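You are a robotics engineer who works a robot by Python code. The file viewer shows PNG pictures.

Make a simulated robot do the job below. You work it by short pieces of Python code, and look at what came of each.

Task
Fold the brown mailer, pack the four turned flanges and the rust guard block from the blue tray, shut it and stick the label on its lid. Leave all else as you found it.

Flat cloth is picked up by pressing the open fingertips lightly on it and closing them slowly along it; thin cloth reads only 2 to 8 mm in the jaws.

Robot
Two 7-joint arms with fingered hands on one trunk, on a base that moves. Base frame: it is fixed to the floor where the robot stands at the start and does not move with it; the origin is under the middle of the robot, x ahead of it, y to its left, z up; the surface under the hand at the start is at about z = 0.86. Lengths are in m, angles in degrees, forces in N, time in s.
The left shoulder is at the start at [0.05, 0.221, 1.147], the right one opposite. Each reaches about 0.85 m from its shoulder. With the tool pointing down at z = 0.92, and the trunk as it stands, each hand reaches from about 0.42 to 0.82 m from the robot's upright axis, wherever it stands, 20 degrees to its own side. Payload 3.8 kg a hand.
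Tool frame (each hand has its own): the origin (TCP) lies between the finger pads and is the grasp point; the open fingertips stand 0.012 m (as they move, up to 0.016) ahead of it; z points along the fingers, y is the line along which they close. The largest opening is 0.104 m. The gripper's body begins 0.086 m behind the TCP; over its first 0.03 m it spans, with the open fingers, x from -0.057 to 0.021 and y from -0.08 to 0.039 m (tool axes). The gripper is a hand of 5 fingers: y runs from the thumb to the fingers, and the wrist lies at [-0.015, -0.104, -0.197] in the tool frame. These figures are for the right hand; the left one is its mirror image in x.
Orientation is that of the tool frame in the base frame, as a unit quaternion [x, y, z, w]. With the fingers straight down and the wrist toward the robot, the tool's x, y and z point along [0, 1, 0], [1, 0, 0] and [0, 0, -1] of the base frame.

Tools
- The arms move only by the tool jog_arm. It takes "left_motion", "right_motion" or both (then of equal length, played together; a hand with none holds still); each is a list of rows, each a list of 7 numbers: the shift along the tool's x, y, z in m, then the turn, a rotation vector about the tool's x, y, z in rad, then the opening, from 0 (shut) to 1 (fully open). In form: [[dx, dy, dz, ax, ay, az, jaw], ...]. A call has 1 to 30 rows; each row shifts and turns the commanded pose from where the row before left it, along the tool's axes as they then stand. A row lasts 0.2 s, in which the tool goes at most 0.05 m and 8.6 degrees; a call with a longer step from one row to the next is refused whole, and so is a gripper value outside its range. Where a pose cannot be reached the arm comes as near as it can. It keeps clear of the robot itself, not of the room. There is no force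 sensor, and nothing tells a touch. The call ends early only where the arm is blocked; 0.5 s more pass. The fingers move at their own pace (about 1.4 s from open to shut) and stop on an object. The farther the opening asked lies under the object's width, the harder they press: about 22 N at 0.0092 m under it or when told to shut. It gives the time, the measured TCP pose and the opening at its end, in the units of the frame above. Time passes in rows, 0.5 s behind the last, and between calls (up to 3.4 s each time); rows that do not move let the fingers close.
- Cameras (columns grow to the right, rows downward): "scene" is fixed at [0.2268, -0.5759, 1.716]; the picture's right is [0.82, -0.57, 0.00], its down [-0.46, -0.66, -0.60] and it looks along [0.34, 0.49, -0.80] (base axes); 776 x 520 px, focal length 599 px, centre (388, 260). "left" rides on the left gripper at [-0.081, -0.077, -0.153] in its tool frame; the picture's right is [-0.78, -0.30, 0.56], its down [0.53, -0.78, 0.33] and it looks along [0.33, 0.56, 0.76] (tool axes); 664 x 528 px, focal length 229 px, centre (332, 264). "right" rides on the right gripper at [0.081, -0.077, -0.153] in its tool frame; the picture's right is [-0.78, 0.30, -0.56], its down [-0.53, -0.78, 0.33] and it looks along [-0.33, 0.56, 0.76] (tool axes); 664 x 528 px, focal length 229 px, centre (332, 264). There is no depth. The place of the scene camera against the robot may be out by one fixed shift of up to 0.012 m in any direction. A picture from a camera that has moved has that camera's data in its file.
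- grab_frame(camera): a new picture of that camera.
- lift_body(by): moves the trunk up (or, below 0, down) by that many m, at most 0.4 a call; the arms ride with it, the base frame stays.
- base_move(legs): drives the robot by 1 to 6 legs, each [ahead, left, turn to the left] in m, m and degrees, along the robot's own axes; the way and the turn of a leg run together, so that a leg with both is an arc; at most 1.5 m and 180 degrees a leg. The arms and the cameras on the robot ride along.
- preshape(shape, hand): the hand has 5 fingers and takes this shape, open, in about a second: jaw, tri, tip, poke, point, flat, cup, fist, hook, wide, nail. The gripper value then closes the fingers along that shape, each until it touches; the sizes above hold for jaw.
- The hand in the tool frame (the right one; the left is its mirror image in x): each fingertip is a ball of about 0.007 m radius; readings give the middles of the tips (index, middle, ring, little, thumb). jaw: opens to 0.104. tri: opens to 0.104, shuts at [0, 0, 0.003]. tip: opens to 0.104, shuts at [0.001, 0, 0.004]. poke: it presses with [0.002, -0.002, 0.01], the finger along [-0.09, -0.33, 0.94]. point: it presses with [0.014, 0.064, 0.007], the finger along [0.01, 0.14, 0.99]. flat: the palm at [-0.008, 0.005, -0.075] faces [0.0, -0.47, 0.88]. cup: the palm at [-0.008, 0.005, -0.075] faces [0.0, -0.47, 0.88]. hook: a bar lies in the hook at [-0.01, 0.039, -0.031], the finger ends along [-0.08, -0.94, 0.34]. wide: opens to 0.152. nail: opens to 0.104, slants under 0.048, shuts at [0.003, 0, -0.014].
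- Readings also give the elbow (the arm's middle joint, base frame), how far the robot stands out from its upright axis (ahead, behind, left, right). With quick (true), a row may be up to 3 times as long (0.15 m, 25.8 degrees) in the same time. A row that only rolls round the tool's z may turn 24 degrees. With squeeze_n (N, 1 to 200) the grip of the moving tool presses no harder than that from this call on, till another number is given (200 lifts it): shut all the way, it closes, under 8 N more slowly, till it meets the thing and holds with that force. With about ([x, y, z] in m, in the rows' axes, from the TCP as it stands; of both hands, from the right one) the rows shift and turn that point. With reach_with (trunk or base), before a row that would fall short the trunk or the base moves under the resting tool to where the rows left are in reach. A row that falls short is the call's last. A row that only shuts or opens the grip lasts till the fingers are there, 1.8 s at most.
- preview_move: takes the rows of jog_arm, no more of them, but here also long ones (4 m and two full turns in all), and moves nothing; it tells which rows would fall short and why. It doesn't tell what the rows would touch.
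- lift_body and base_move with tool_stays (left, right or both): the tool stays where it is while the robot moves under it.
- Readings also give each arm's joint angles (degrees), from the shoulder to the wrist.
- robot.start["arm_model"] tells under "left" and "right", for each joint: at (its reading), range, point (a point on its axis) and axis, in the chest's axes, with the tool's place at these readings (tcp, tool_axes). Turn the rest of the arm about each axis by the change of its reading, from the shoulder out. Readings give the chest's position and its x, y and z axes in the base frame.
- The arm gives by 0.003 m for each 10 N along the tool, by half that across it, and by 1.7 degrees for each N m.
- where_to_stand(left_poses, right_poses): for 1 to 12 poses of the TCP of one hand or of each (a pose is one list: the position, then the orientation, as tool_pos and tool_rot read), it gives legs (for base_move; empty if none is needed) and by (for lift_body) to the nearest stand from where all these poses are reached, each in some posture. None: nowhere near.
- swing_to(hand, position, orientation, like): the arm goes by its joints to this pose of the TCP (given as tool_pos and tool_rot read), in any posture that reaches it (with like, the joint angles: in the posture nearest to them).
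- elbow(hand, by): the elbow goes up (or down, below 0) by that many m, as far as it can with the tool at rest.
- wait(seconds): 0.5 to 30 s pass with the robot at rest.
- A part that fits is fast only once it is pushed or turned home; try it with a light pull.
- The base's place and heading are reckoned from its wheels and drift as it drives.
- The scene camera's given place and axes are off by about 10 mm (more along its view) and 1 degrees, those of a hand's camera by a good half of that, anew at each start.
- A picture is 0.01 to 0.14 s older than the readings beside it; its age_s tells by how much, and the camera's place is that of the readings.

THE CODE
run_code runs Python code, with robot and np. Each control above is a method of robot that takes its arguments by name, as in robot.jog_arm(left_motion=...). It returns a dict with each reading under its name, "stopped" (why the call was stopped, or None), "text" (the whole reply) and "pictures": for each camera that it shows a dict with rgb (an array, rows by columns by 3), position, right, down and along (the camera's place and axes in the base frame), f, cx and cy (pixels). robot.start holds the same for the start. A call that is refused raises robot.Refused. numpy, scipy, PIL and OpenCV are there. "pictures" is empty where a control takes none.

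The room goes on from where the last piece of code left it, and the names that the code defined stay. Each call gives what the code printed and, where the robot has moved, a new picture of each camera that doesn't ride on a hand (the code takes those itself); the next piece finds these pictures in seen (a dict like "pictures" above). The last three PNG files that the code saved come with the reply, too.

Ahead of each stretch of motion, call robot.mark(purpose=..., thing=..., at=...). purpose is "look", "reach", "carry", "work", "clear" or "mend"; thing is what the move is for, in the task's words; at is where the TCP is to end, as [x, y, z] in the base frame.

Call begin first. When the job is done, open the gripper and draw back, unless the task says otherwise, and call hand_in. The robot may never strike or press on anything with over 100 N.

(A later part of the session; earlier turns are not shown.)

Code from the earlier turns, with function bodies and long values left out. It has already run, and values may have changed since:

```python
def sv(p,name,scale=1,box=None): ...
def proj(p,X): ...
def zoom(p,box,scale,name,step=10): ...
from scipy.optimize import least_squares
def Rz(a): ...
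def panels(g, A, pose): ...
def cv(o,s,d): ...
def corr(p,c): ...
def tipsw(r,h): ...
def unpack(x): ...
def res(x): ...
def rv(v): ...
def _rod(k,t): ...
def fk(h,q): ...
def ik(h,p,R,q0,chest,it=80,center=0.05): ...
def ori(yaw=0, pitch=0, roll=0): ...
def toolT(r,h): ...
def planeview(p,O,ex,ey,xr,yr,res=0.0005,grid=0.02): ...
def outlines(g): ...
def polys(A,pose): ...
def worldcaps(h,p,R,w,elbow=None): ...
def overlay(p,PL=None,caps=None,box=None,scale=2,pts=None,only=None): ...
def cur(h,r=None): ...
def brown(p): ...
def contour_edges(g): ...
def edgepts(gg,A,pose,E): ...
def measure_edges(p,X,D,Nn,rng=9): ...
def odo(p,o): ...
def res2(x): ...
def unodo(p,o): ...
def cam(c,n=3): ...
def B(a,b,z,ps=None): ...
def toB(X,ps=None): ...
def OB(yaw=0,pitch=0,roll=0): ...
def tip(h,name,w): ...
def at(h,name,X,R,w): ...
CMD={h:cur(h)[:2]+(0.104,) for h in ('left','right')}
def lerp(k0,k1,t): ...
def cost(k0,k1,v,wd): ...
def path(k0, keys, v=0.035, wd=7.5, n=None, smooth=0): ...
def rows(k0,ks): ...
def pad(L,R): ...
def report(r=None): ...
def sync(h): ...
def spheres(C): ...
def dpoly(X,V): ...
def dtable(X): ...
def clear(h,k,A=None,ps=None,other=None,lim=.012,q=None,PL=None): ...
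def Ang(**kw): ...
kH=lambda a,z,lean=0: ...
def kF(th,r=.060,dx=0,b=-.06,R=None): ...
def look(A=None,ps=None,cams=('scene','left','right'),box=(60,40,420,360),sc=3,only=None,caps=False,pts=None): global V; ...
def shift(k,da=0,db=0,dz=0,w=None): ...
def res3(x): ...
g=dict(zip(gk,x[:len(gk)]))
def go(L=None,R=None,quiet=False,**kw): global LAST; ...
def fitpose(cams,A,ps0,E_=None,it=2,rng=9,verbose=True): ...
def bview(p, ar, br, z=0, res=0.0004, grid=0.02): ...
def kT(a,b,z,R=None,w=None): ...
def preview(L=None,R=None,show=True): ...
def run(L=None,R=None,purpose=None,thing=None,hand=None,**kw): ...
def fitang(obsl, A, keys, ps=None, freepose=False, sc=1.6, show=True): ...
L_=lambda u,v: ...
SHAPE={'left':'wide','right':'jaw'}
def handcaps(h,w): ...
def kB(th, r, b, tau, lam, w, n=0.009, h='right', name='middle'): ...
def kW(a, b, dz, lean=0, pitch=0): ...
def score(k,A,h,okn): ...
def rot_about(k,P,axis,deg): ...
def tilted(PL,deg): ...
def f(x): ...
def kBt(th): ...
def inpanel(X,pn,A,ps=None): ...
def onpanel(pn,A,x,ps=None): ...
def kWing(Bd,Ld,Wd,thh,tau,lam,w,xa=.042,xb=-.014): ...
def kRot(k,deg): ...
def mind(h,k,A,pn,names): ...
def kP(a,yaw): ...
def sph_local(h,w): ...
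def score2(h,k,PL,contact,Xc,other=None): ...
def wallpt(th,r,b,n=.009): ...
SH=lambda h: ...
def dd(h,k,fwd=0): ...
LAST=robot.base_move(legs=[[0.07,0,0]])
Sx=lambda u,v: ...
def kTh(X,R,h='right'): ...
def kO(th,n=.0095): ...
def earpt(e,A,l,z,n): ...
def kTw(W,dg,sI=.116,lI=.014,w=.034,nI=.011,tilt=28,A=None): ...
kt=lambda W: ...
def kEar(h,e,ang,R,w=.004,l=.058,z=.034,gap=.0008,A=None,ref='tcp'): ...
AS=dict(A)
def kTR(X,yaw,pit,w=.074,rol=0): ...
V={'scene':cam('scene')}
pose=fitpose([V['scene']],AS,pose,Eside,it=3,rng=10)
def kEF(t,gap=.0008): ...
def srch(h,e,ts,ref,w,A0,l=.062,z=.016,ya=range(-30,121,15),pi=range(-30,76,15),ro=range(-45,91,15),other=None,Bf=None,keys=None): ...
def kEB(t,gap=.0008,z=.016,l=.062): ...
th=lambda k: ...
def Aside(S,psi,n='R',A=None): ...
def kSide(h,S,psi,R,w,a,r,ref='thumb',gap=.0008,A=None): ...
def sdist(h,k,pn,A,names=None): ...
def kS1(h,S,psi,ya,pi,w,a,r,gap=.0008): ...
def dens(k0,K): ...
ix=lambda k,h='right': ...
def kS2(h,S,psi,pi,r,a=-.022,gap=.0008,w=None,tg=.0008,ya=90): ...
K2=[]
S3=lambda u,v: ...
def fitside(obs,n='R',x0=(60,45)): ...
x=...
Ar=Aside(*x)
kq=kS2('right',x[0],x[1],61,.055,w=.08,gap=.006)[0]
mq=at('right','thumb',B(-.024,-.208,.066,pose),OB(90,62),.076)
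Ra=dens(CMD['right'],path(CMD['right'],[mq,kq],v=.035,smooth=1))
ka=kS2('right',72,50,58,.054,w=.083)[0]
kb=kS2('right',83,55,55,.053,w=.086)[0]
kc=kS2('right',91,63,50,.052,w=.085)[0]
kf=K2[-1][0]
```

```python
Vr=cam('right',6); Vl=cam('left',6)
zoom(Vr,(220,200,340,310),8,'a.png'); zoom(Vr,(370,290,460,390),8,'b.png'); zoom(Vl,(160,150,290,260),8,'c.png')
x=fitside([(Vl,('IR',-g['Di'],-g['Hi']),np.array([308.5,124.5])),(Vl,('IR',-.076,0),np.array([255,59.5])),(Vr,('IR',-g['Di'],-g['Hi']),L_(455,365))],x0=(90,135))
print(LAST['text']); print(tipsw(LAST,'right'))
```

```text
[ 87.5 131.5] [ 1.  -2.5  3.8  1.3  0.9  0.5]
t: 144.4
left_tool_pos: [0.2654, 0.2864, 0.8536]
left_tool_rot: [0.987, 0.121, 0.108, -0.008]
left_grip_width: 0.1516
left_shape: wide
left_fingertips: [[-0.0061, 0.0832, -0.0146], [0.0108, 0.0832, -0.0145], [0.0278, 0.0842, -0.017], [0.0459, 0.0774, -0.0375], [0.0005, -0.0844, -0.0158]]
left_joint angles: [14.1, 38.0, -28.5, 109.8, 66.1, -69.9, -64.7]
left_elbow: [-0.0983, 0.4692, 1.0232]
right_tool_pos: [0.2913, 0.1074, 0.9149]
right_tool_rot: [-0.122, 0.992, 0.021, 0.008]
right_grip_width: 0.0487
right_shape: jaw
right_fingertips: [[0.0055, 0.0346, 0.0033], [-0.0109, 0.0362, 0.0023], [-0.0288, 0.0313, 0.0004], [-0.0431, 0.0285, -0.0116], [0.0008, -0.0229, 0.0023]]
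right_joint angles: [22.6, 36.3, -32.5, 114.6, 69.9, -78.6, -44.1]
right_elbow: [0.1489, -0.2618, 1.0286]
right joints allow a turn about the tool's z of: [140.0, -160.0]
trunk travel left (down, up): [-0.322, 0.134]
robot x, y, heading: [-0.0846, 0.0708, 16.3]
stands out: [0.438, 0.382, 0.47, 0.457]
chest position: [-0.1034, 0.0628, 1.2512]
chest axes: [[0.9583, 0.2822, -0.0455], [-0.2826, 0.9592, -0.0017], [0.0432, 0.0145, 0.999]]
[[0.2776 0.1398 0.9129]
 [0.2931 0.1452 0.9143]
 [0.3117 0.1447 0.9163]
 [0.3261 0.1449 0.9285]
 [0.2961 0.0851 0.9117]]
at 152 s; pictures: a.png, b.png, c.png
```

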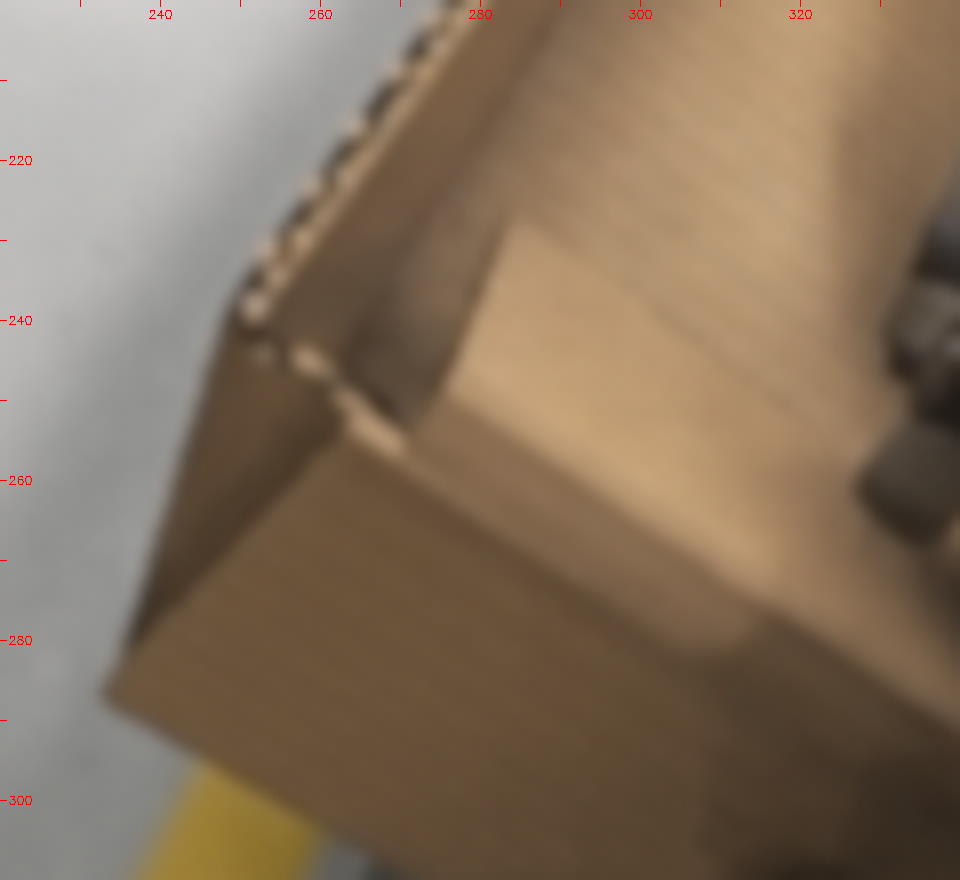

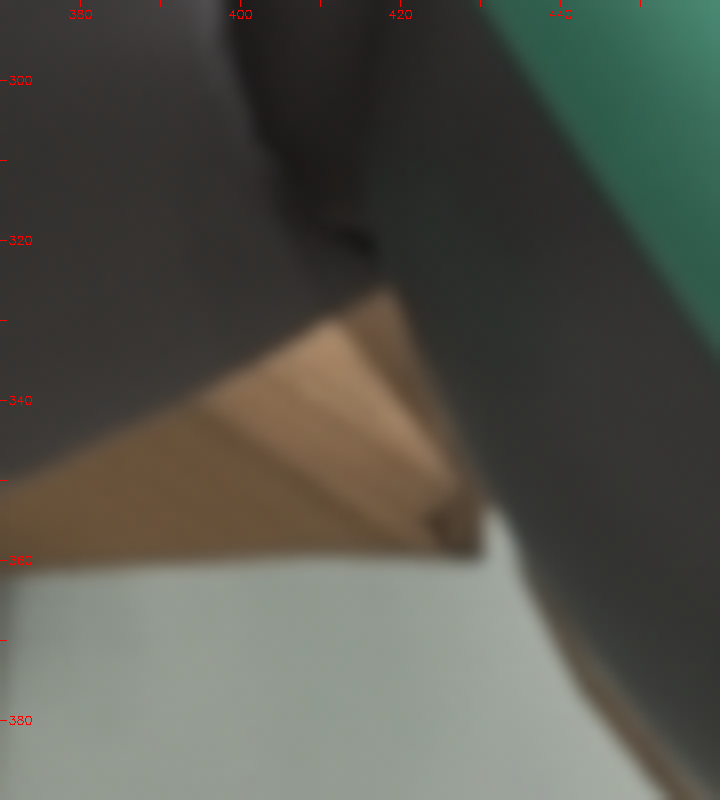

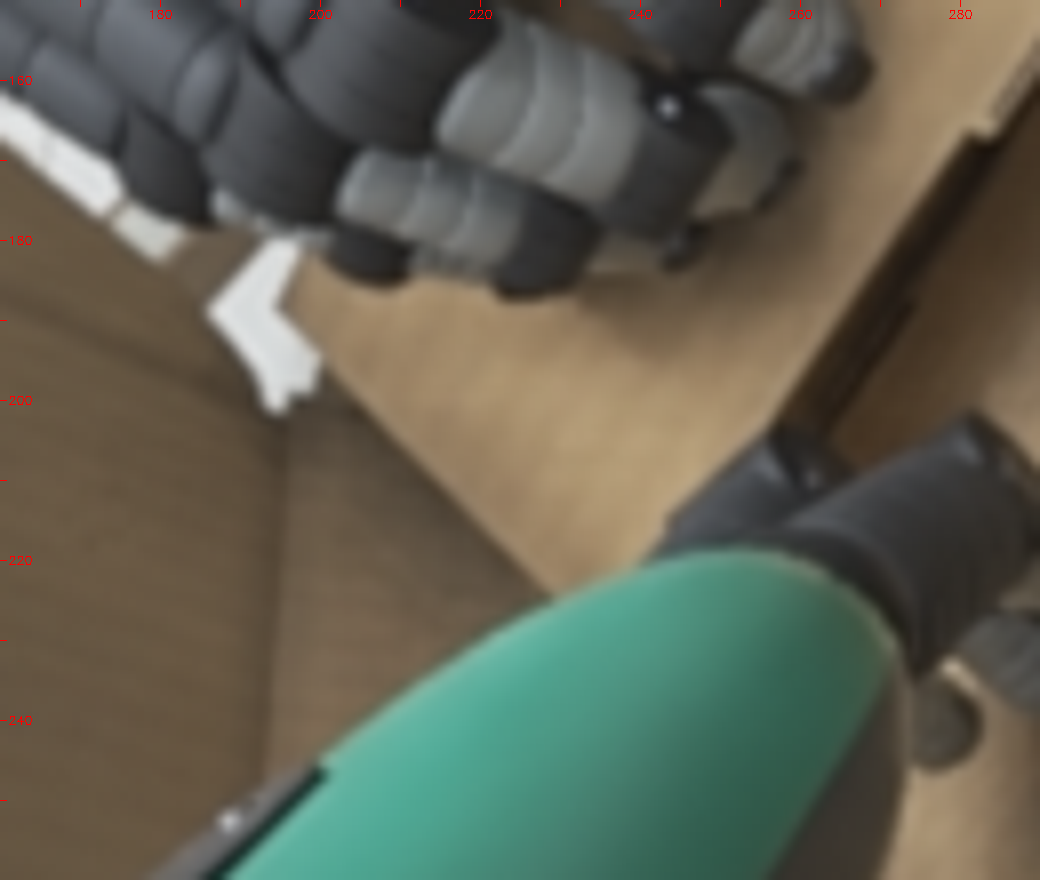

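```python
obs=[(Vl,('IR',-g['Di'],-g['Hi']),np.array([308.5,124.5])),(Vl,('IR',-.076,0),np.array([255,59.5])),(Vl,('IR',.076,0),np.array([194.5,188])),
(Vr,('IR',-g['Di'],-g['Hi']),np.array([284.5,227.5])),(Vr,('IR',-.076,0),np.array([275,248.5])),(Vr,('RR',-.076,0),np.array([269.5,258])),(Vr,('SR',-g['Ds'],-g['Hs']),np.array([263,254])),(Vr,('SR',g['Ds'],-g['Hs']),np.array([430,359.5])),(Vr,('SR',-g['Ds'],0),np.array([233,287])),(Vr,('F',-g['Hf'],-g['We']),np.array([250.5,238]))]
A1,p1=fitang(obs,Aside(88,132),['SR','RR','IR','F'],freepose=True)
sv(overlay(Vr,polys(A1,p1),worldcaps('right',*cur('right')),(220,200,460,390),4.5,only=('SR','RR','IR','EFR','EBR','F')),'a.png')
sv(overlay(Vl,polys(A1,p1),None,(160,30,340,260),4.5,only=('SR','RR','IR','EFR','EBR','F','base')),'b.png')
Vs=cam('scene',4); sv(overlay(Vs,polys(A1,p1),None,(110,170,270,320),6,only=('SR','RR','IR','F','base')),'c.png')
```

```text
{'SR': 88.4, 'RR': 42.1, 'IR': 90.5, 'F': 80.8} [-1.3  2.  -0.1] res [ 0.6 -4.4  1.4 -2.4  0.6 -0.2  0.3  0.1  3.9 -1.7  0.4  0.6  1.5  1.  -6.4  0.3  0.6 -1.  -0.4  0.8]
at 155 s; pictures: a.png, b.png, c.png
```

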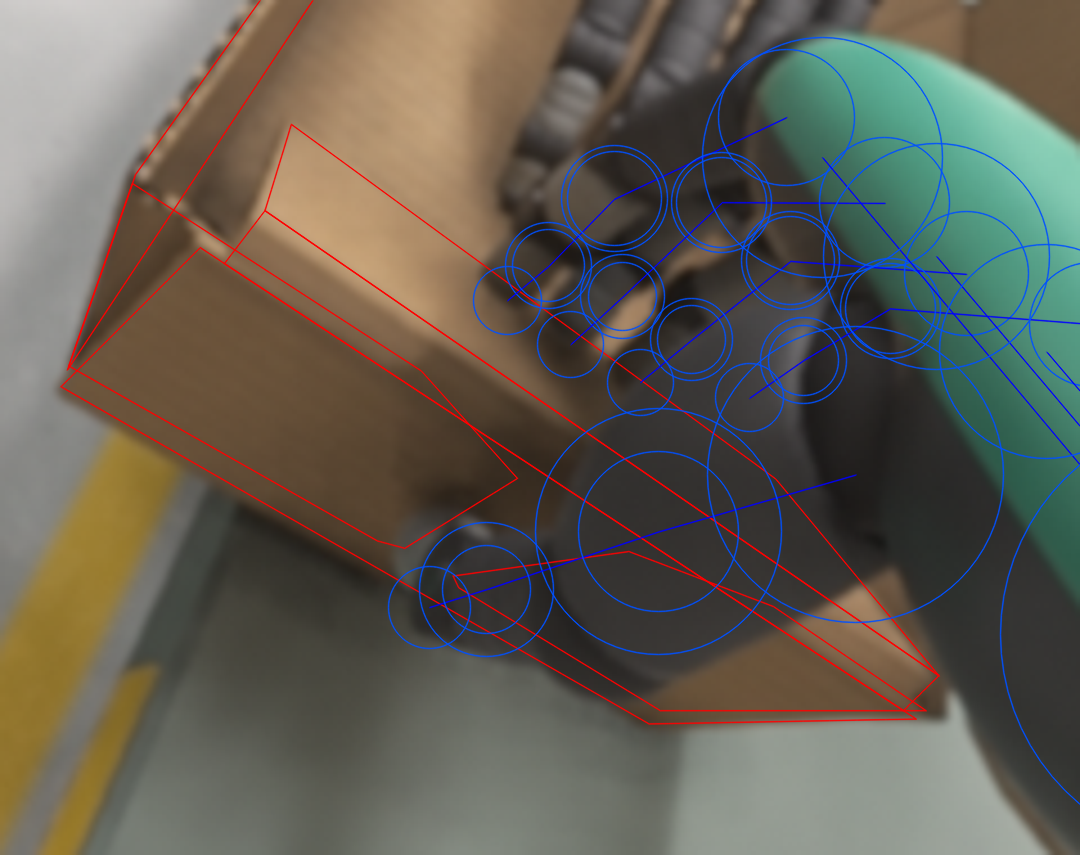

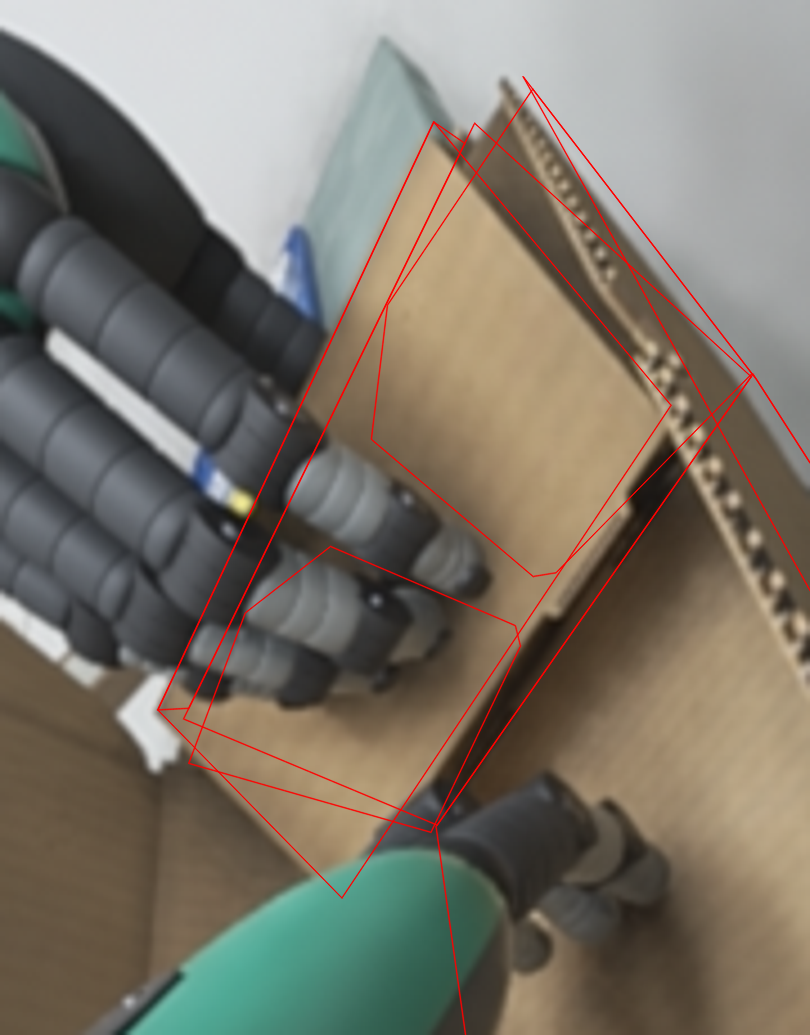

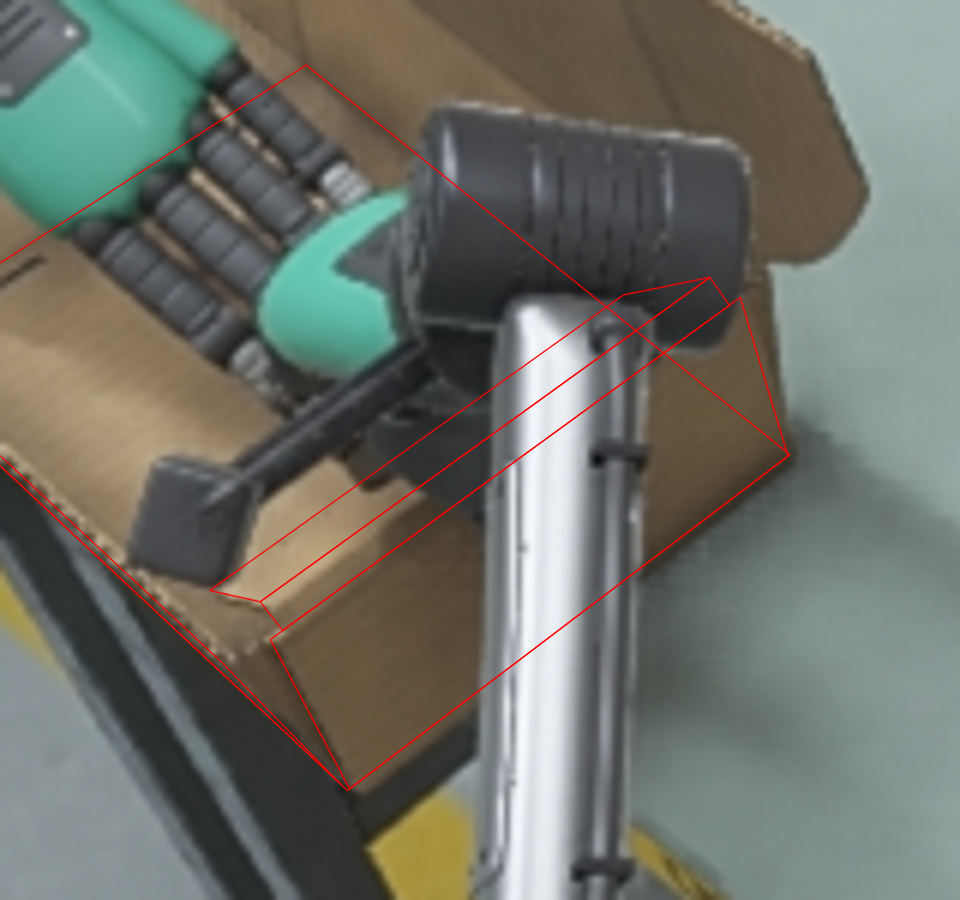

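```python
def k2pt(h,I,T,a=-.016):
    # index tip and thumb tip given as (b,z) in m; heading toward the box's middle
    s=1 if h=='right' else -1; d=np.array(I)-np.array(T); pi=np.degrees(np.arctan2(d[1],s*d[0])); w=np.linalg.norm(d)-.014
    return at(h,'thumb',B(a,T[0],T[1],pose),OB(s*90,pi-np.degrees(.0015/(w+.014))*-1),round(w,4))
print((toB(tipsw(LAST,'right'),pose)*1000).round(1))
k1=k2pt('right',(-.0725,.0545),(-.137,.049)); k2=k2pt('right',(-.0722,.0555),(-.136,.036))
Ra=dens(CMD['right'],[k1,k2]); print([(th(k),ix(k),k[2]) for k in Ra])
run(None,Ra,'mend','right inner wall of the mailer')
print((toB(tipsw(LAST,'right'),pose)*1000).round(1), LAST['right_fingertips'])
look(Aside(88,127),pose,only=('base','F','SR','IR','RR'))
```

```text
[[ -21.1  -75.6   50.4]
 [  -4.8  -73.9   51.8]
 [  13.1  -78.8   53.8]
 [  27.2  -82.    66. ]
 [ -16.1 -133.1   49.2]]
[(array([ -16., -137.,   49.]), array([-22., -73.,  54.]), np.float64(0.0507)), (array([ -16., -137.,   43.]), array([-22., -72.,  55.]), np.float64(0.051699999999999996)), (array([ -16., -136.,   36.]), array([-22., -72.,  56.]), np.float64(0.0527))]
left tcp [ 3.4 69.  -8.7] err [ 2.5 -2.8 10.5] rot [-3.8 -0.4  0.2] w 0.1518 q [ 14  38 -28 110  67 -70 -65]
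right tcp [ -15.5 -104.5   47.7] err [ 0.5  0.5 -0.7] rot [-0.2 -0.2  0.3] w 0.0527 q [ 14  36 -25 111  84 -70 -58]
t 157.9 stopped None chest z 1.2509
[[ -21.6  -70.5   54.2]
 [  -4.5  -72.4   54. ]
 [  12.4  -72.    58.5]
 [  27.8  -74.1   70. ]
 [ -15.7 -136.8   34.4]] [[0.0059, 0.0344, 0.0044], [-0.0112, 0.0324, 0.004], [-0.0281, 0.0341, -0.0001], [-0.0435, 0.0356, -0.0117], [0.0004, -0.0348, 0.0026]]
at 158 s; pictures: scene, scene.png, left.png, right.png
```

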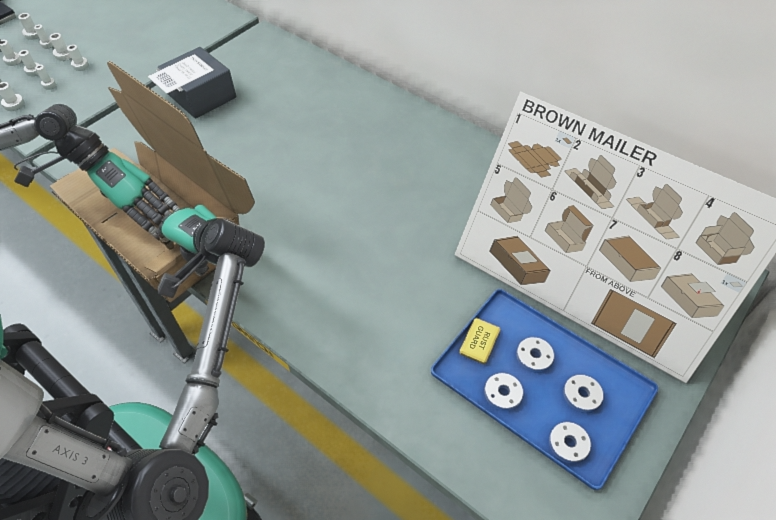

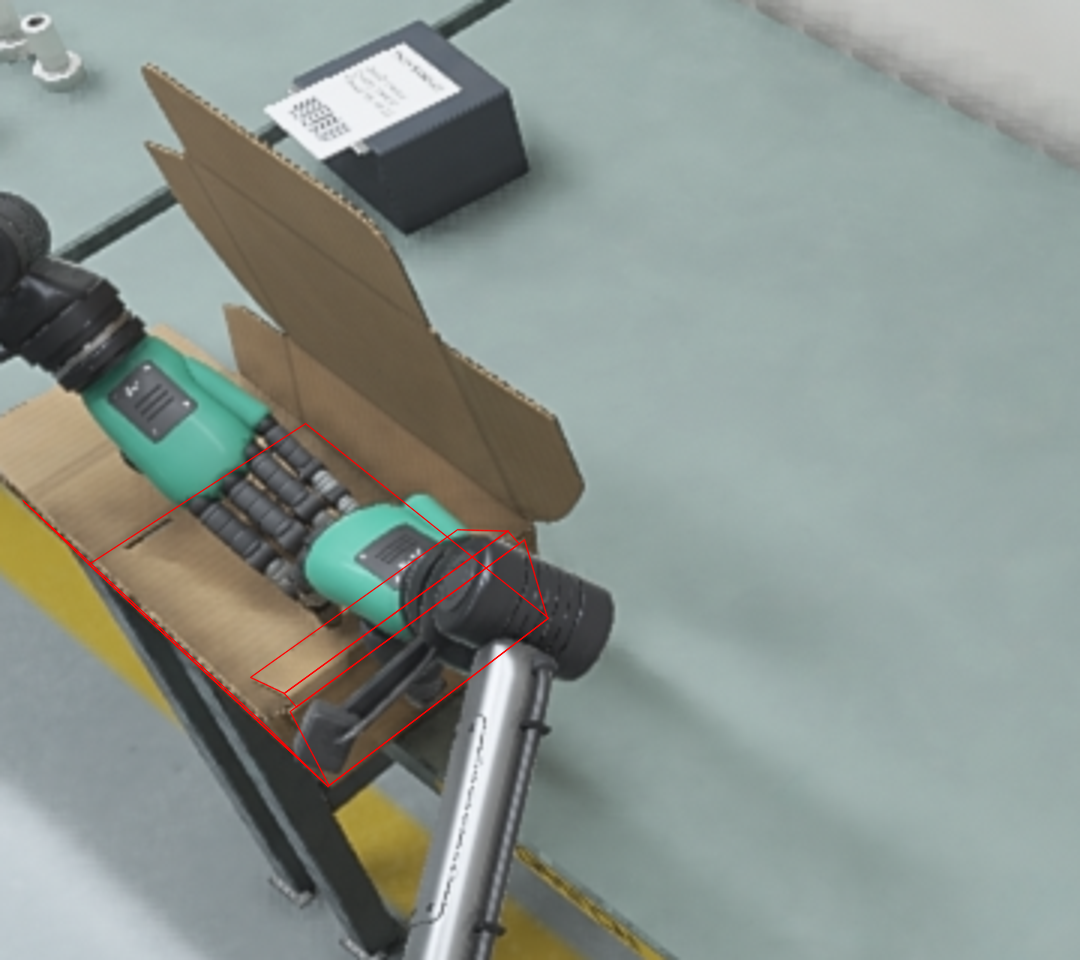

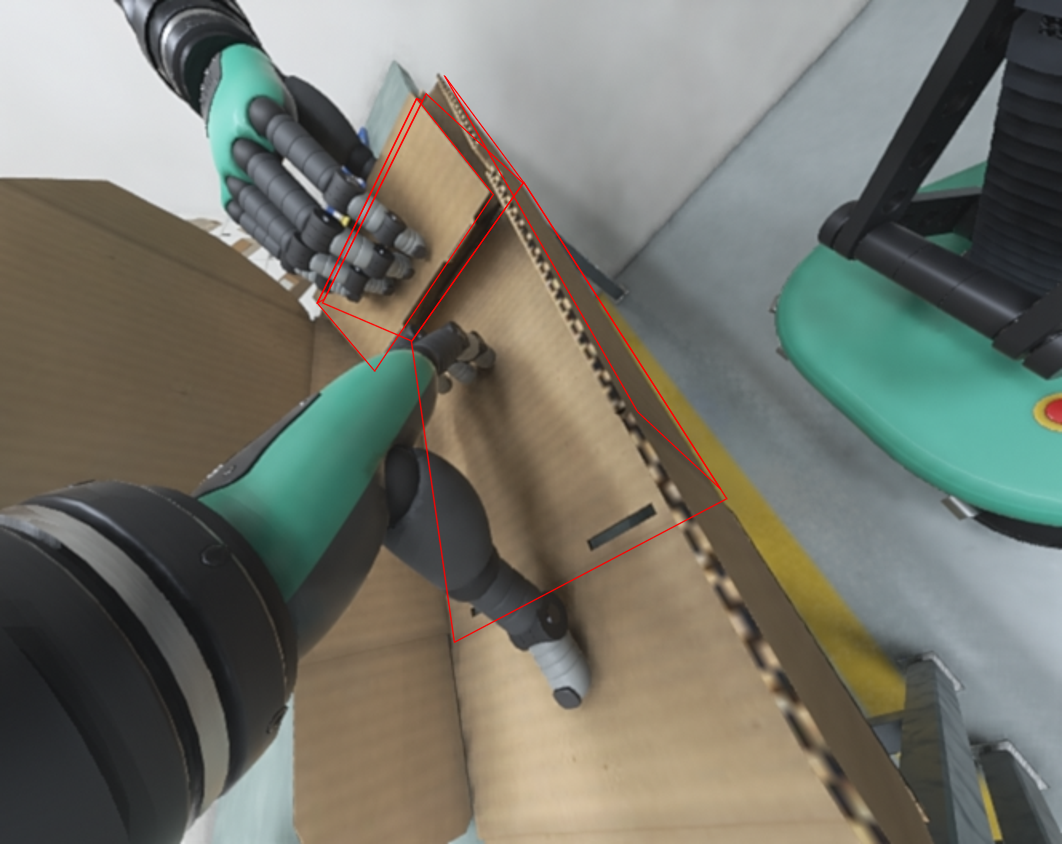

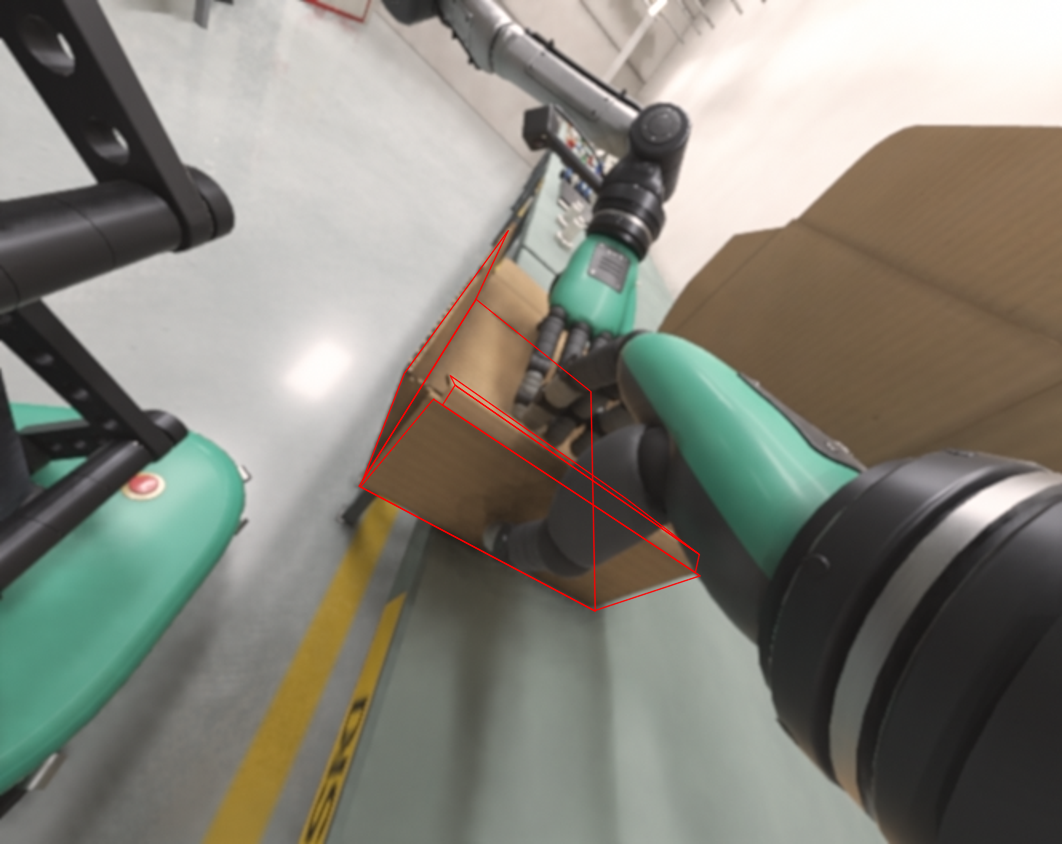

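```python
AS.update(Aside(88,128)); AS['F']=80.5
def kFh(pi,dz=0,af=-.023,b=.04,w=.1):
    return at('left','middle',B(af,b,.008+dz,pose),OB(-8,pi),w)
cl=cur('left'); kup=(cl[0]+Rz(pose[3])@[0,.004,.02],CMD['left'][1],.104)
kh=shift(kFh(8,.10),-.004,0,0,.104)
m=lerp(kup,kh,.35); m=(np.r_[m[0][:2],kh[0][2]-.012],m[1],.104)
Lp=dens(CMD['left'],[kup]+path(kup,[m,kh],v=.035,wd=8,smooth=1))
q=np.array(LAST['left_joint angles'],float)
for k in Lp: print((toB(k[0],pose)*1000).round(),clear('left',k,AS,other=CMD['right'],q=q,lim=.02))
SHAPE['left']='jaw'
for k in path(kh,[kFh(8,.03),kFh(8,0),kFh(-3,0)],v=.03): print((toB(k[0],pose)*1000).round(),clear('left',k,AS,other=CMD['right'],q=q,lim=.02))
SHAPE['left']='wide'
preview(Lp+path(kh,[kFh(8,.03),kFh(8,0),kFh(-3,0)],v=.03))
```

```text
[ 3. 73. 11.] q[19, 41, -33, 112, 66, -72, -59] base:index3,12 table:index3,13
[-5. 70. 32.] q[18, 45, -32, 118, 64, -69, -48] 
[-13.  66.  53.] q[18, 48, -32, 124, 61, -66, -36] 
[-21.  63.  73.] q[17, 51, -31, 129, 57, -65, -24] 
[-29.  60.  81.] q[15, 52, -32, 134, 51, -64, -13] 
[-37.  57.  90.] q[14, 53, -32, 138, 45, -64, -1] F:thumb3,18
[-45.  53.  96.] q[13, 53, -32, 141, 38, -66, 10] 
[-53.  50.  97.] q[12, 54, -35, 144, 30, -68, 21] 
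[-61.  47.  99.] q[25, 58, -49, 144, 25, -69, 38] UNREACH 11mm 1deg 
[-69.  44. 101.] q[29, 55, -56, 144, 20, -74, 48] UNREACH 21mm 1deg 
[-77.  40. 102.] q[21, 47, -50, 144, 11, -84, 49] UNREACH 27mm 2deg 
[-85.  37. 104.] q[-4, 19, -35, 144, -10, -90, 28] UNREACH 31mm 2deg 
[-83.  37.  75.] q[-18, 11, -29, 144, -16, -78, 17] UNREACH 18mm 1deg 
[-82.  37.  46.] q[-22, 18, -29, 144, -14, -73, 23] 
[-81.  37.  18.] q[-22, 22, -30, 140, -15, -68, 28] base:index3,15 F:thumb0,11 table:index3,17
[-81.  37.   8.] q[-18, 23, -31, 138, -11, -72, 29] base:index3,1 F:thumb0,6 table:index3,3
[-81.  37.  15.] q[-11, 21, -31, 137, -5, -84, 27] base:index3,1 F:thumb0,0 table:index3,3
preview(17 rows): left hand would fall short: row 9, 10, 11, 12 (row 9: joint 4 at its end (1 is at the shoulder); short by 0.009 m and 7.0 degrees; another posture of the arm reaches the last pose; with reach_with the robot looks for a place from which the rows are in reach)
at 158 s; pictures: scene
```

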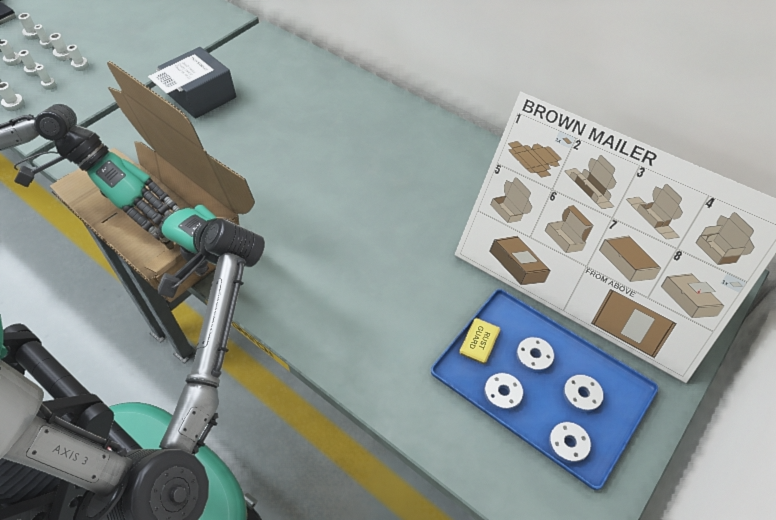

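```python
kup=(cl[0]+Rz(pose[3])@[0,.002,.04],Rz(pose[3])@ori(-88,-2),.104)
SHAPE['left']='jaw'
def kf_(ya,pi,af,b,z,w=.1): return at('left','middle',B(af,b,z,pose),OB(ya,pi),w)
keys=[kf_(-60,-20,-.005,.02,.05),kf_(-25,-20,-.018,.03,.052),kf_(-10,-8,-.027,.037,.04),kFh(8,.012,af=-.024)]
Lq=dens(kup,path(kup,keys,v=.03,wd=8,smooth=1))
q=np.array(LAST['left_joint angles'],float)
for k in [kup]+Lq+[kFh(8,0),kFh(-3,0)]: print((toB(k[0],pose)*1000).round(),clear('left',k,AS,other=CMD['right'],q=q,lim=.02))
SHAPE['left']='wide'
preview(dens(CMD['left'],[kup])+Lq+dens(Lq[-1],[kFh(8,0),kFh(-3,0)]))
```

```text
[ 3. 71. 31.] q[28, 39, -35, 106, 75, -80, -52] base:index3,19
[-7. 68. 41.] q[32, 44, -41, 111, 72, -78, -39] 
[-17.  66.  51.] q[36, 46, -47, 115, 69, -78, -26] 
[-28.  63.  61.] q[42, 48, -53, 119, 66, -79, -13] 
[-37.  60.  67.] q[47, 49, -58, 121, 64, -80, -1] 
[-45.  56.  72.] q[51, 49, -63, 124, 62, -81, 10] F:thumb3,16
[-53.  52.  74.] q[55, 50, -68, 126, 60, -81, 21] F:thumb3,13
[-59.  49.  75.] q[57, 51, -71, 128, 58, -81, 32] F:thumb3,15
[-66.  45.  73.] q[59, 51, -74, 130, 55, -81, 43] F:thumb3,20
[-72.  41.  70.] q[60, 52, -77, 133, 50, -82, 53] 
[-78.  38.  62.] q[58, 53, -80, 136, 41, -81, 63] 
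[-82.  37.  49.] q[54, 54, -82, 139, 29, -81, 71] 
[-83.  36.  33.] q[46, 55, -84, 141, 13, -80, 76] F:thumb0,11
[-82.  37.  16.] q[37, 56, -84, 140, -5, -76, 79] base:index3,13 F:thumb0,12 table:index3,15
[-81.  37.   4.] q[32, 55, -81, 138, -7, -75, 78] base:index3,1 F:palm,5 table:index3,3
[-81.  37.  15.] q[37, 52, -75, 137, 14, -80, 70] base:index3,1 F:thumb0,0 table:index3,3
preview(18 rows): every row is in reach
at 158 s; pictures: scene
```

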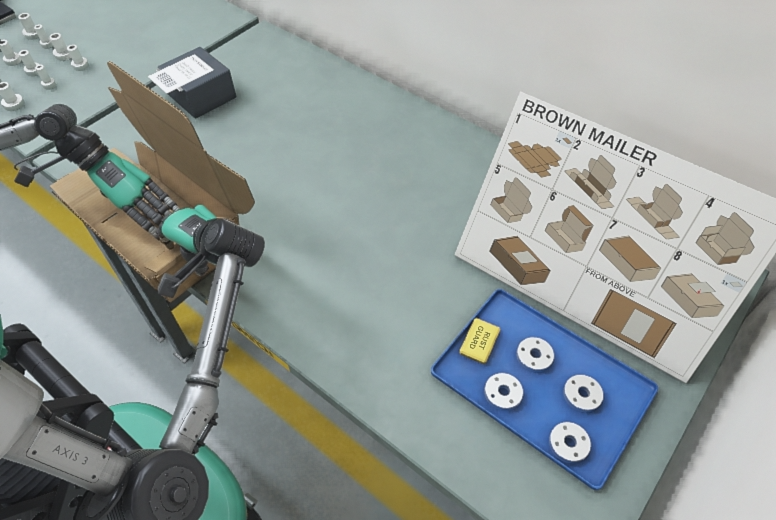

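```python
k3=k2pt('right',(-.0722,.0555),(-.1315,.036))
robot.mark(purpose='mend',thing='front wall of the mailer',at=[float(v) for v in kFh(5,0,af=-.026)[0]])
l0=(cl[0]+[0,0,-.008],CMD['left'][1],.104)
run([CMD['left'],l0]+dens(l0,[kup]),[k3,k3,k3])
LAST=robot.preshape(shape='jaw',hand='left'); SHAPE['left']='jaw'; sync('left')
keys[-1]=kFh(5,.012,af=-.027)
Lq=dens(CMD['left'],path(CMD['left'],keys,v=.03,wd=8,smooth=1))
run(Lq,None)
look(AS,pose,only=('base','F','SR','IR','RR','B'))
```

```text
left tcp [ 3.2 72.7 29.9] err [-0.1  1.6 -1.4] rot [-0.5  0.   0.1] w 0.1514 q [ 24  35 -29 106  71 -84 -54]
right tcp [ -16.4 -101.9   46.7] err [-0.4  0.9 -1.6] rot [-0.3  0.1  0.3] w 0.045 q [ 13  36 -24 111  84 -70 -59]
t 159.9 stopped None chest z 1.2515
left tcp [-84.3  36.5  19.6] err [ 0.8 -0.6  0.6] rot [-0.  -0.1 -0. ] w 0.0955 q [ -4  40 -44 141  -8 -76  48]
right tcp [ -16.8 -102.    46.5] err [-0.8  0.7 -1.8] rot [-0.3  0.1  0.3] w 0.0448 q [ 13  36 -24 111  84 -70 -59]
t 163.9 stopped None chest z 1.2509
at 164 s; pictures: scene, scene.png, left.png, right.png
```

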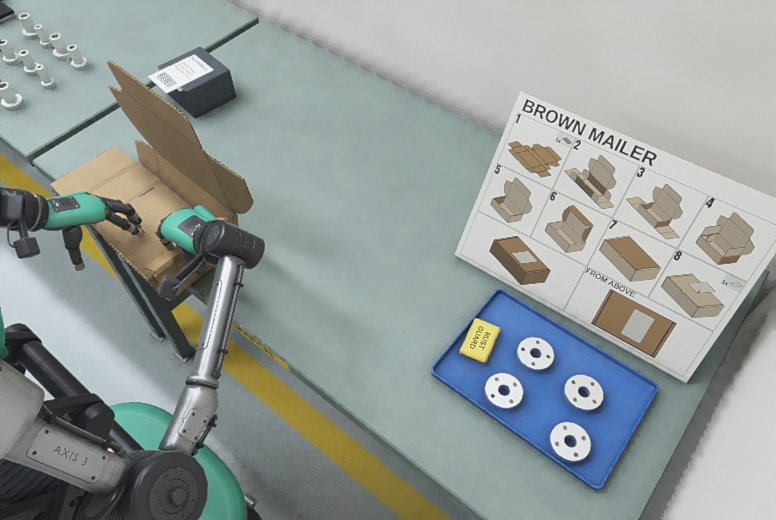

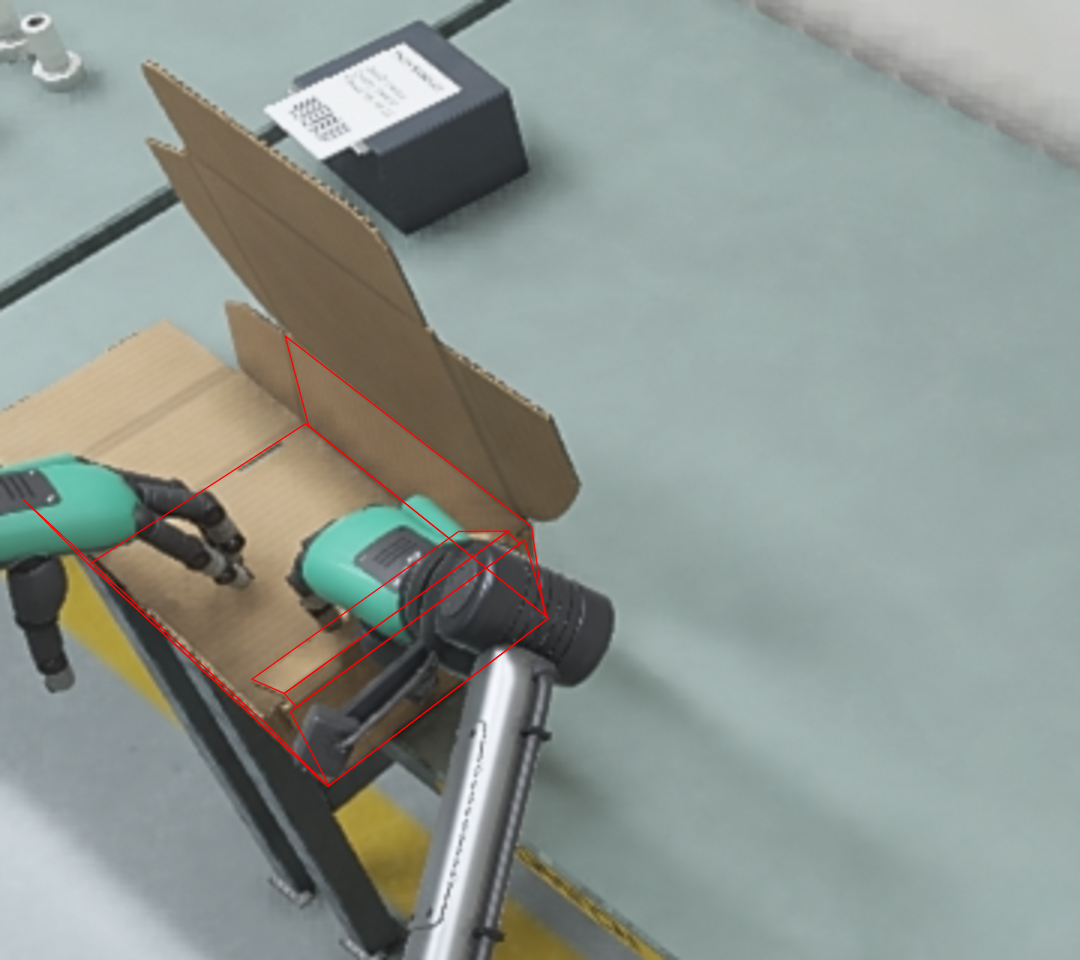

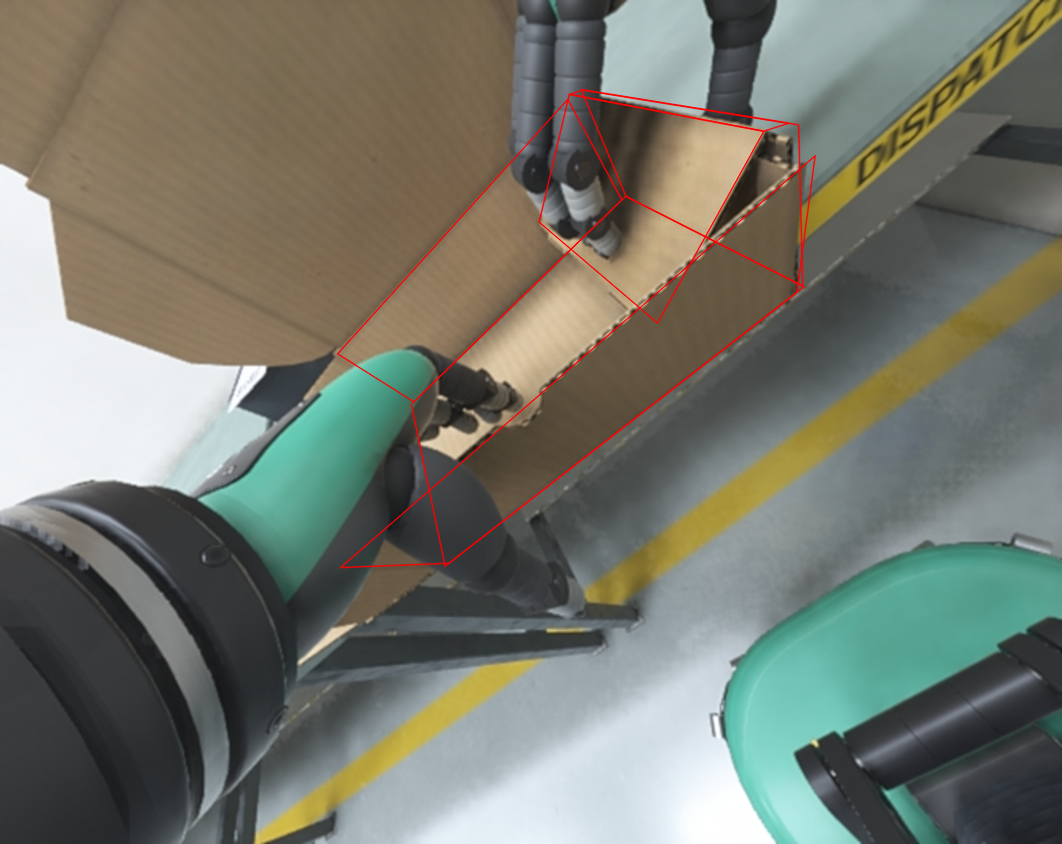

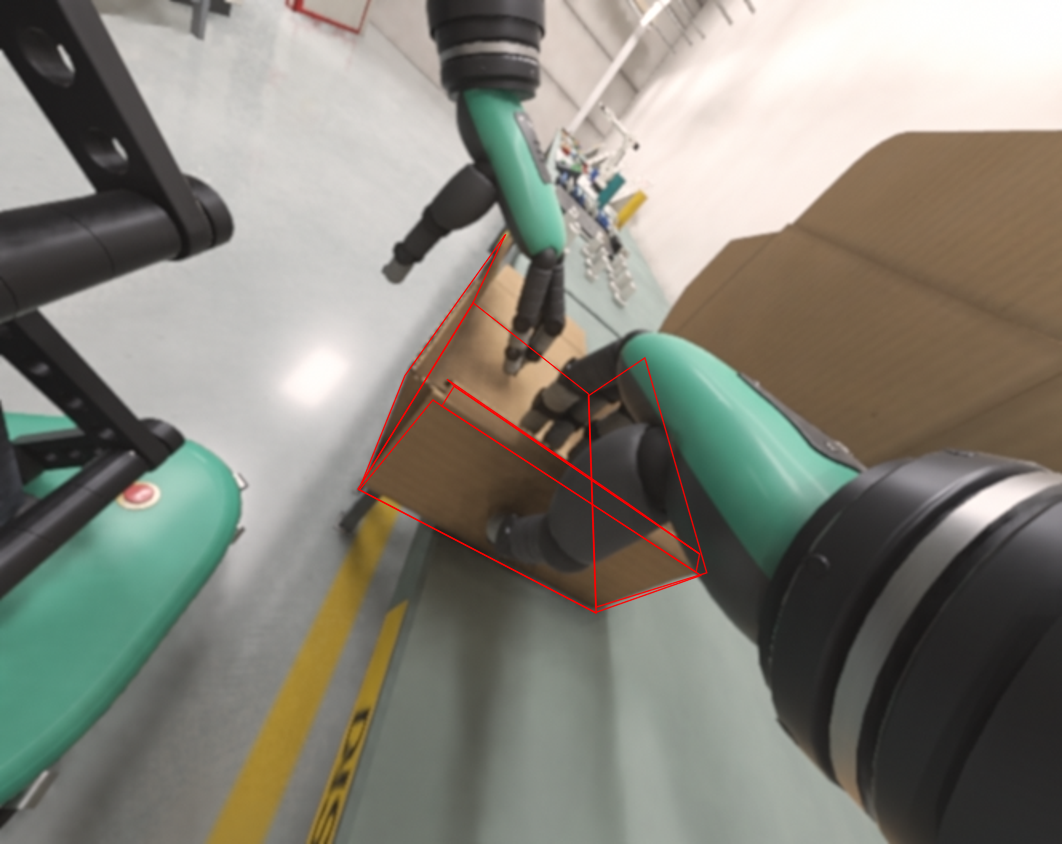

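```python
Vl=cam('left',5);Vr=cam('right',5)
zoom(Vl,(430,50,530,150),9,'a.png')
T=panels(g,AS,pose)['F']; pts=[(T@[-g['Hf'],b,0,1])[:3] for b in (.03,.04,.05)]
sv(overlay(Vr,polys(AS,pose),[c for c in worldcaps('left',*cur('left')) if c[0].startswith(('thumb','index'))],(225,50,385,260),5,only=('F',),pts=pts),'b.png')
# outline of the thumb's base in the plane through the left thumb
def onplane(c,uv,P,n):
    d=c['along']+c['right']*(uv[0]-c['cx'])/c['f']+c['down']*(uv[1]-c['cy'])/c['f']; return c['position']+d*((P-c['position'])@n)/(d@n)
p,R,w=cur('left')
for uv in [(497,195),(490,210),(475,222),(457,231),(440,238),(410,268),(500,200),(508,222)]:
    X=onplane(Vr,L_(*uv),p,R[:,0]); print(uv,((X-p)@R*1000).round(),(toB(X,pose)*1000).round())
```

```text
(497, 195) [ -0. -19. -91.] [-111.   40.  108.]
(490, 210) [ -0. -18. -81.] [-109.   40.   99.]
(475, 222) [ -0. -23. -69.] [-113.   41.   86.]
(457, 231) [ -0. -31. -56.] [-120.   42.   73.]
(440, 238) [ -0. -39. -45.] [-127.   43.   61.]
(410, 268) [ -0. -50. -12.] [-134.   44.   27.]
(500, 200) [ -0. -16. -90.] [-108.   40.  108.]
(508, 222) [ -0.  -4. -82.] [-96.  38. 101.]
at 164 s; pictures: a.png, b.png
```

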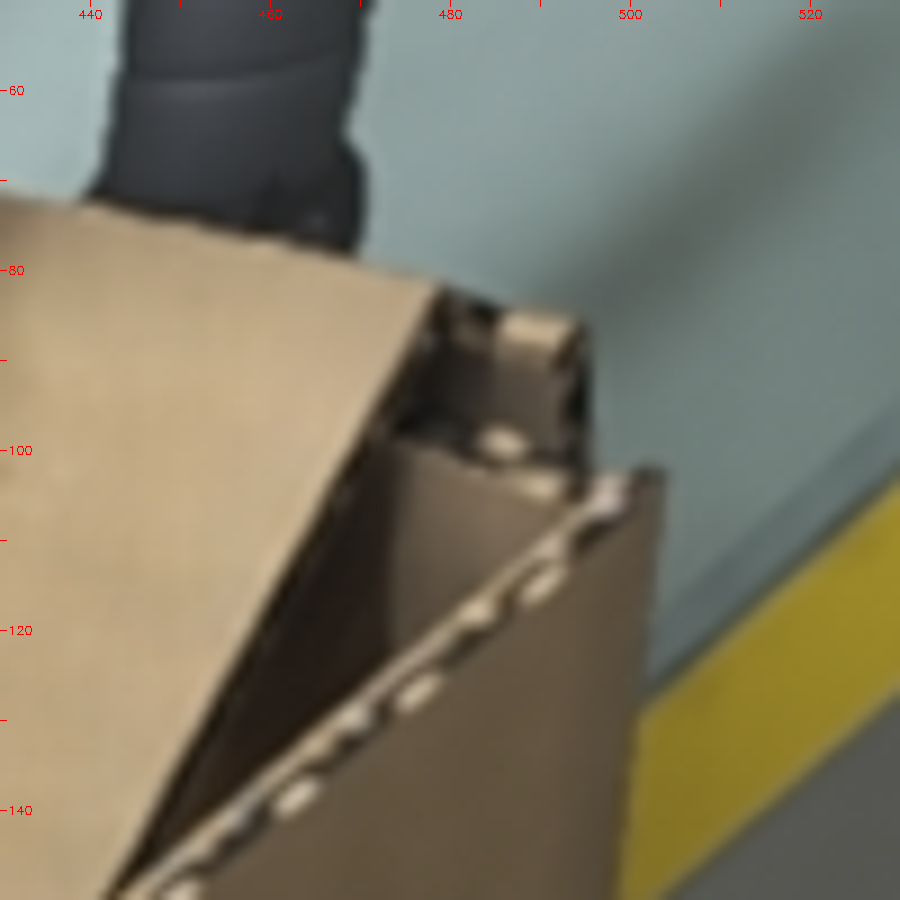

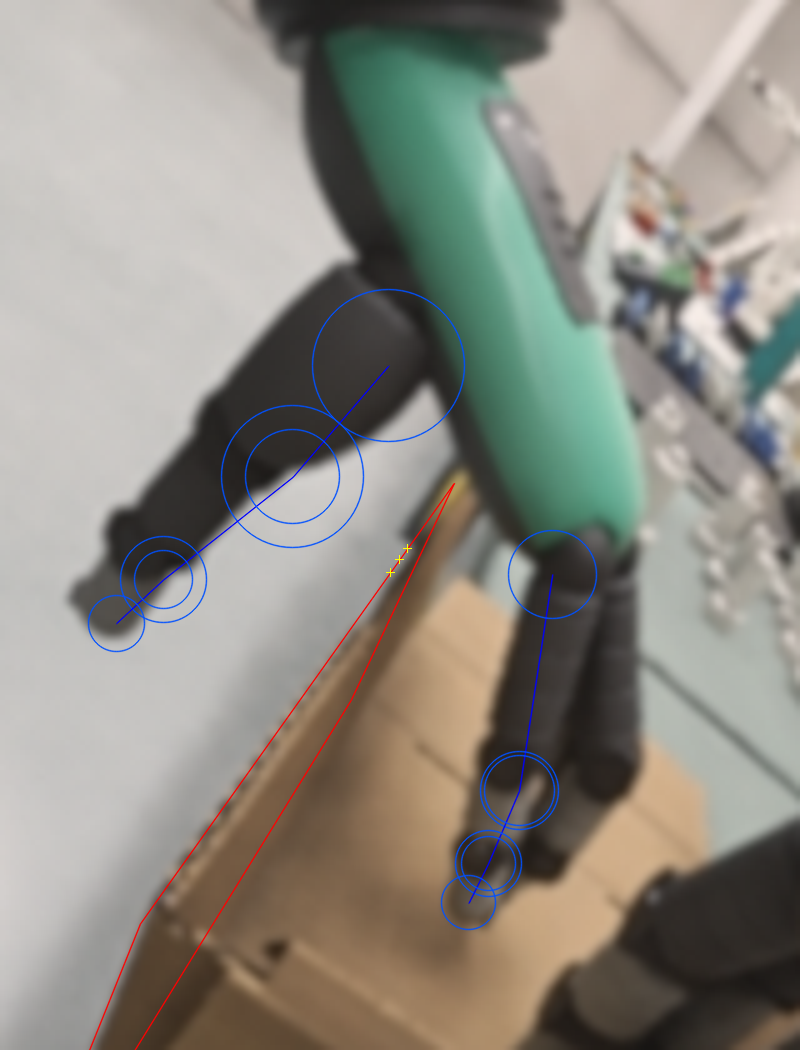

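```python
pose_b=pose.copy()
kk=lambda af,dz,w,pi=2: at('left','middle',B(af,.04,.008+dz,pose),OB(-8,pi),w)
Lq=[kk(-.014,.005,.096,3),kk(-.012,-.004,.096),kk(-.012,-.005,.087),kk(-.012,-.005,.079)]
run(Lq,None,'mend','front wall of the mailer',hand='left')
print((toB(tipsw(LAST,'left'),pose)*1000).round(1))
look(dict(AS,F=90),pose,only=('base','F','SR','IR','RR','B'))
```

```text
left tcp [-59.3  33.6  10. ] err [ 0.4 -2.   4.6] rot [-0.1 -0.8 -0.1] w 0.084 q [  1  37 -43 135  -2 -77  46]
right tcp [ -18.  -103.8   46.2] err [-2.  -1.  -2.1] rot [-0.3  0.1  0.3] w 0.0448 q [ 13  36 -24 111  84 -70 -59]
t 165.2 stopped None chest z 1.2511
[[  -9.5   20.8    8.1]
 [ -10.5   38.1    8.9]
 [  -9.    54.1   13.2]
 [  -6.3   68.5   27.6]
 [-102.7   39.8    4.8]]
at 165 s; pictures: scene, scene.png, left.png, right.png
```

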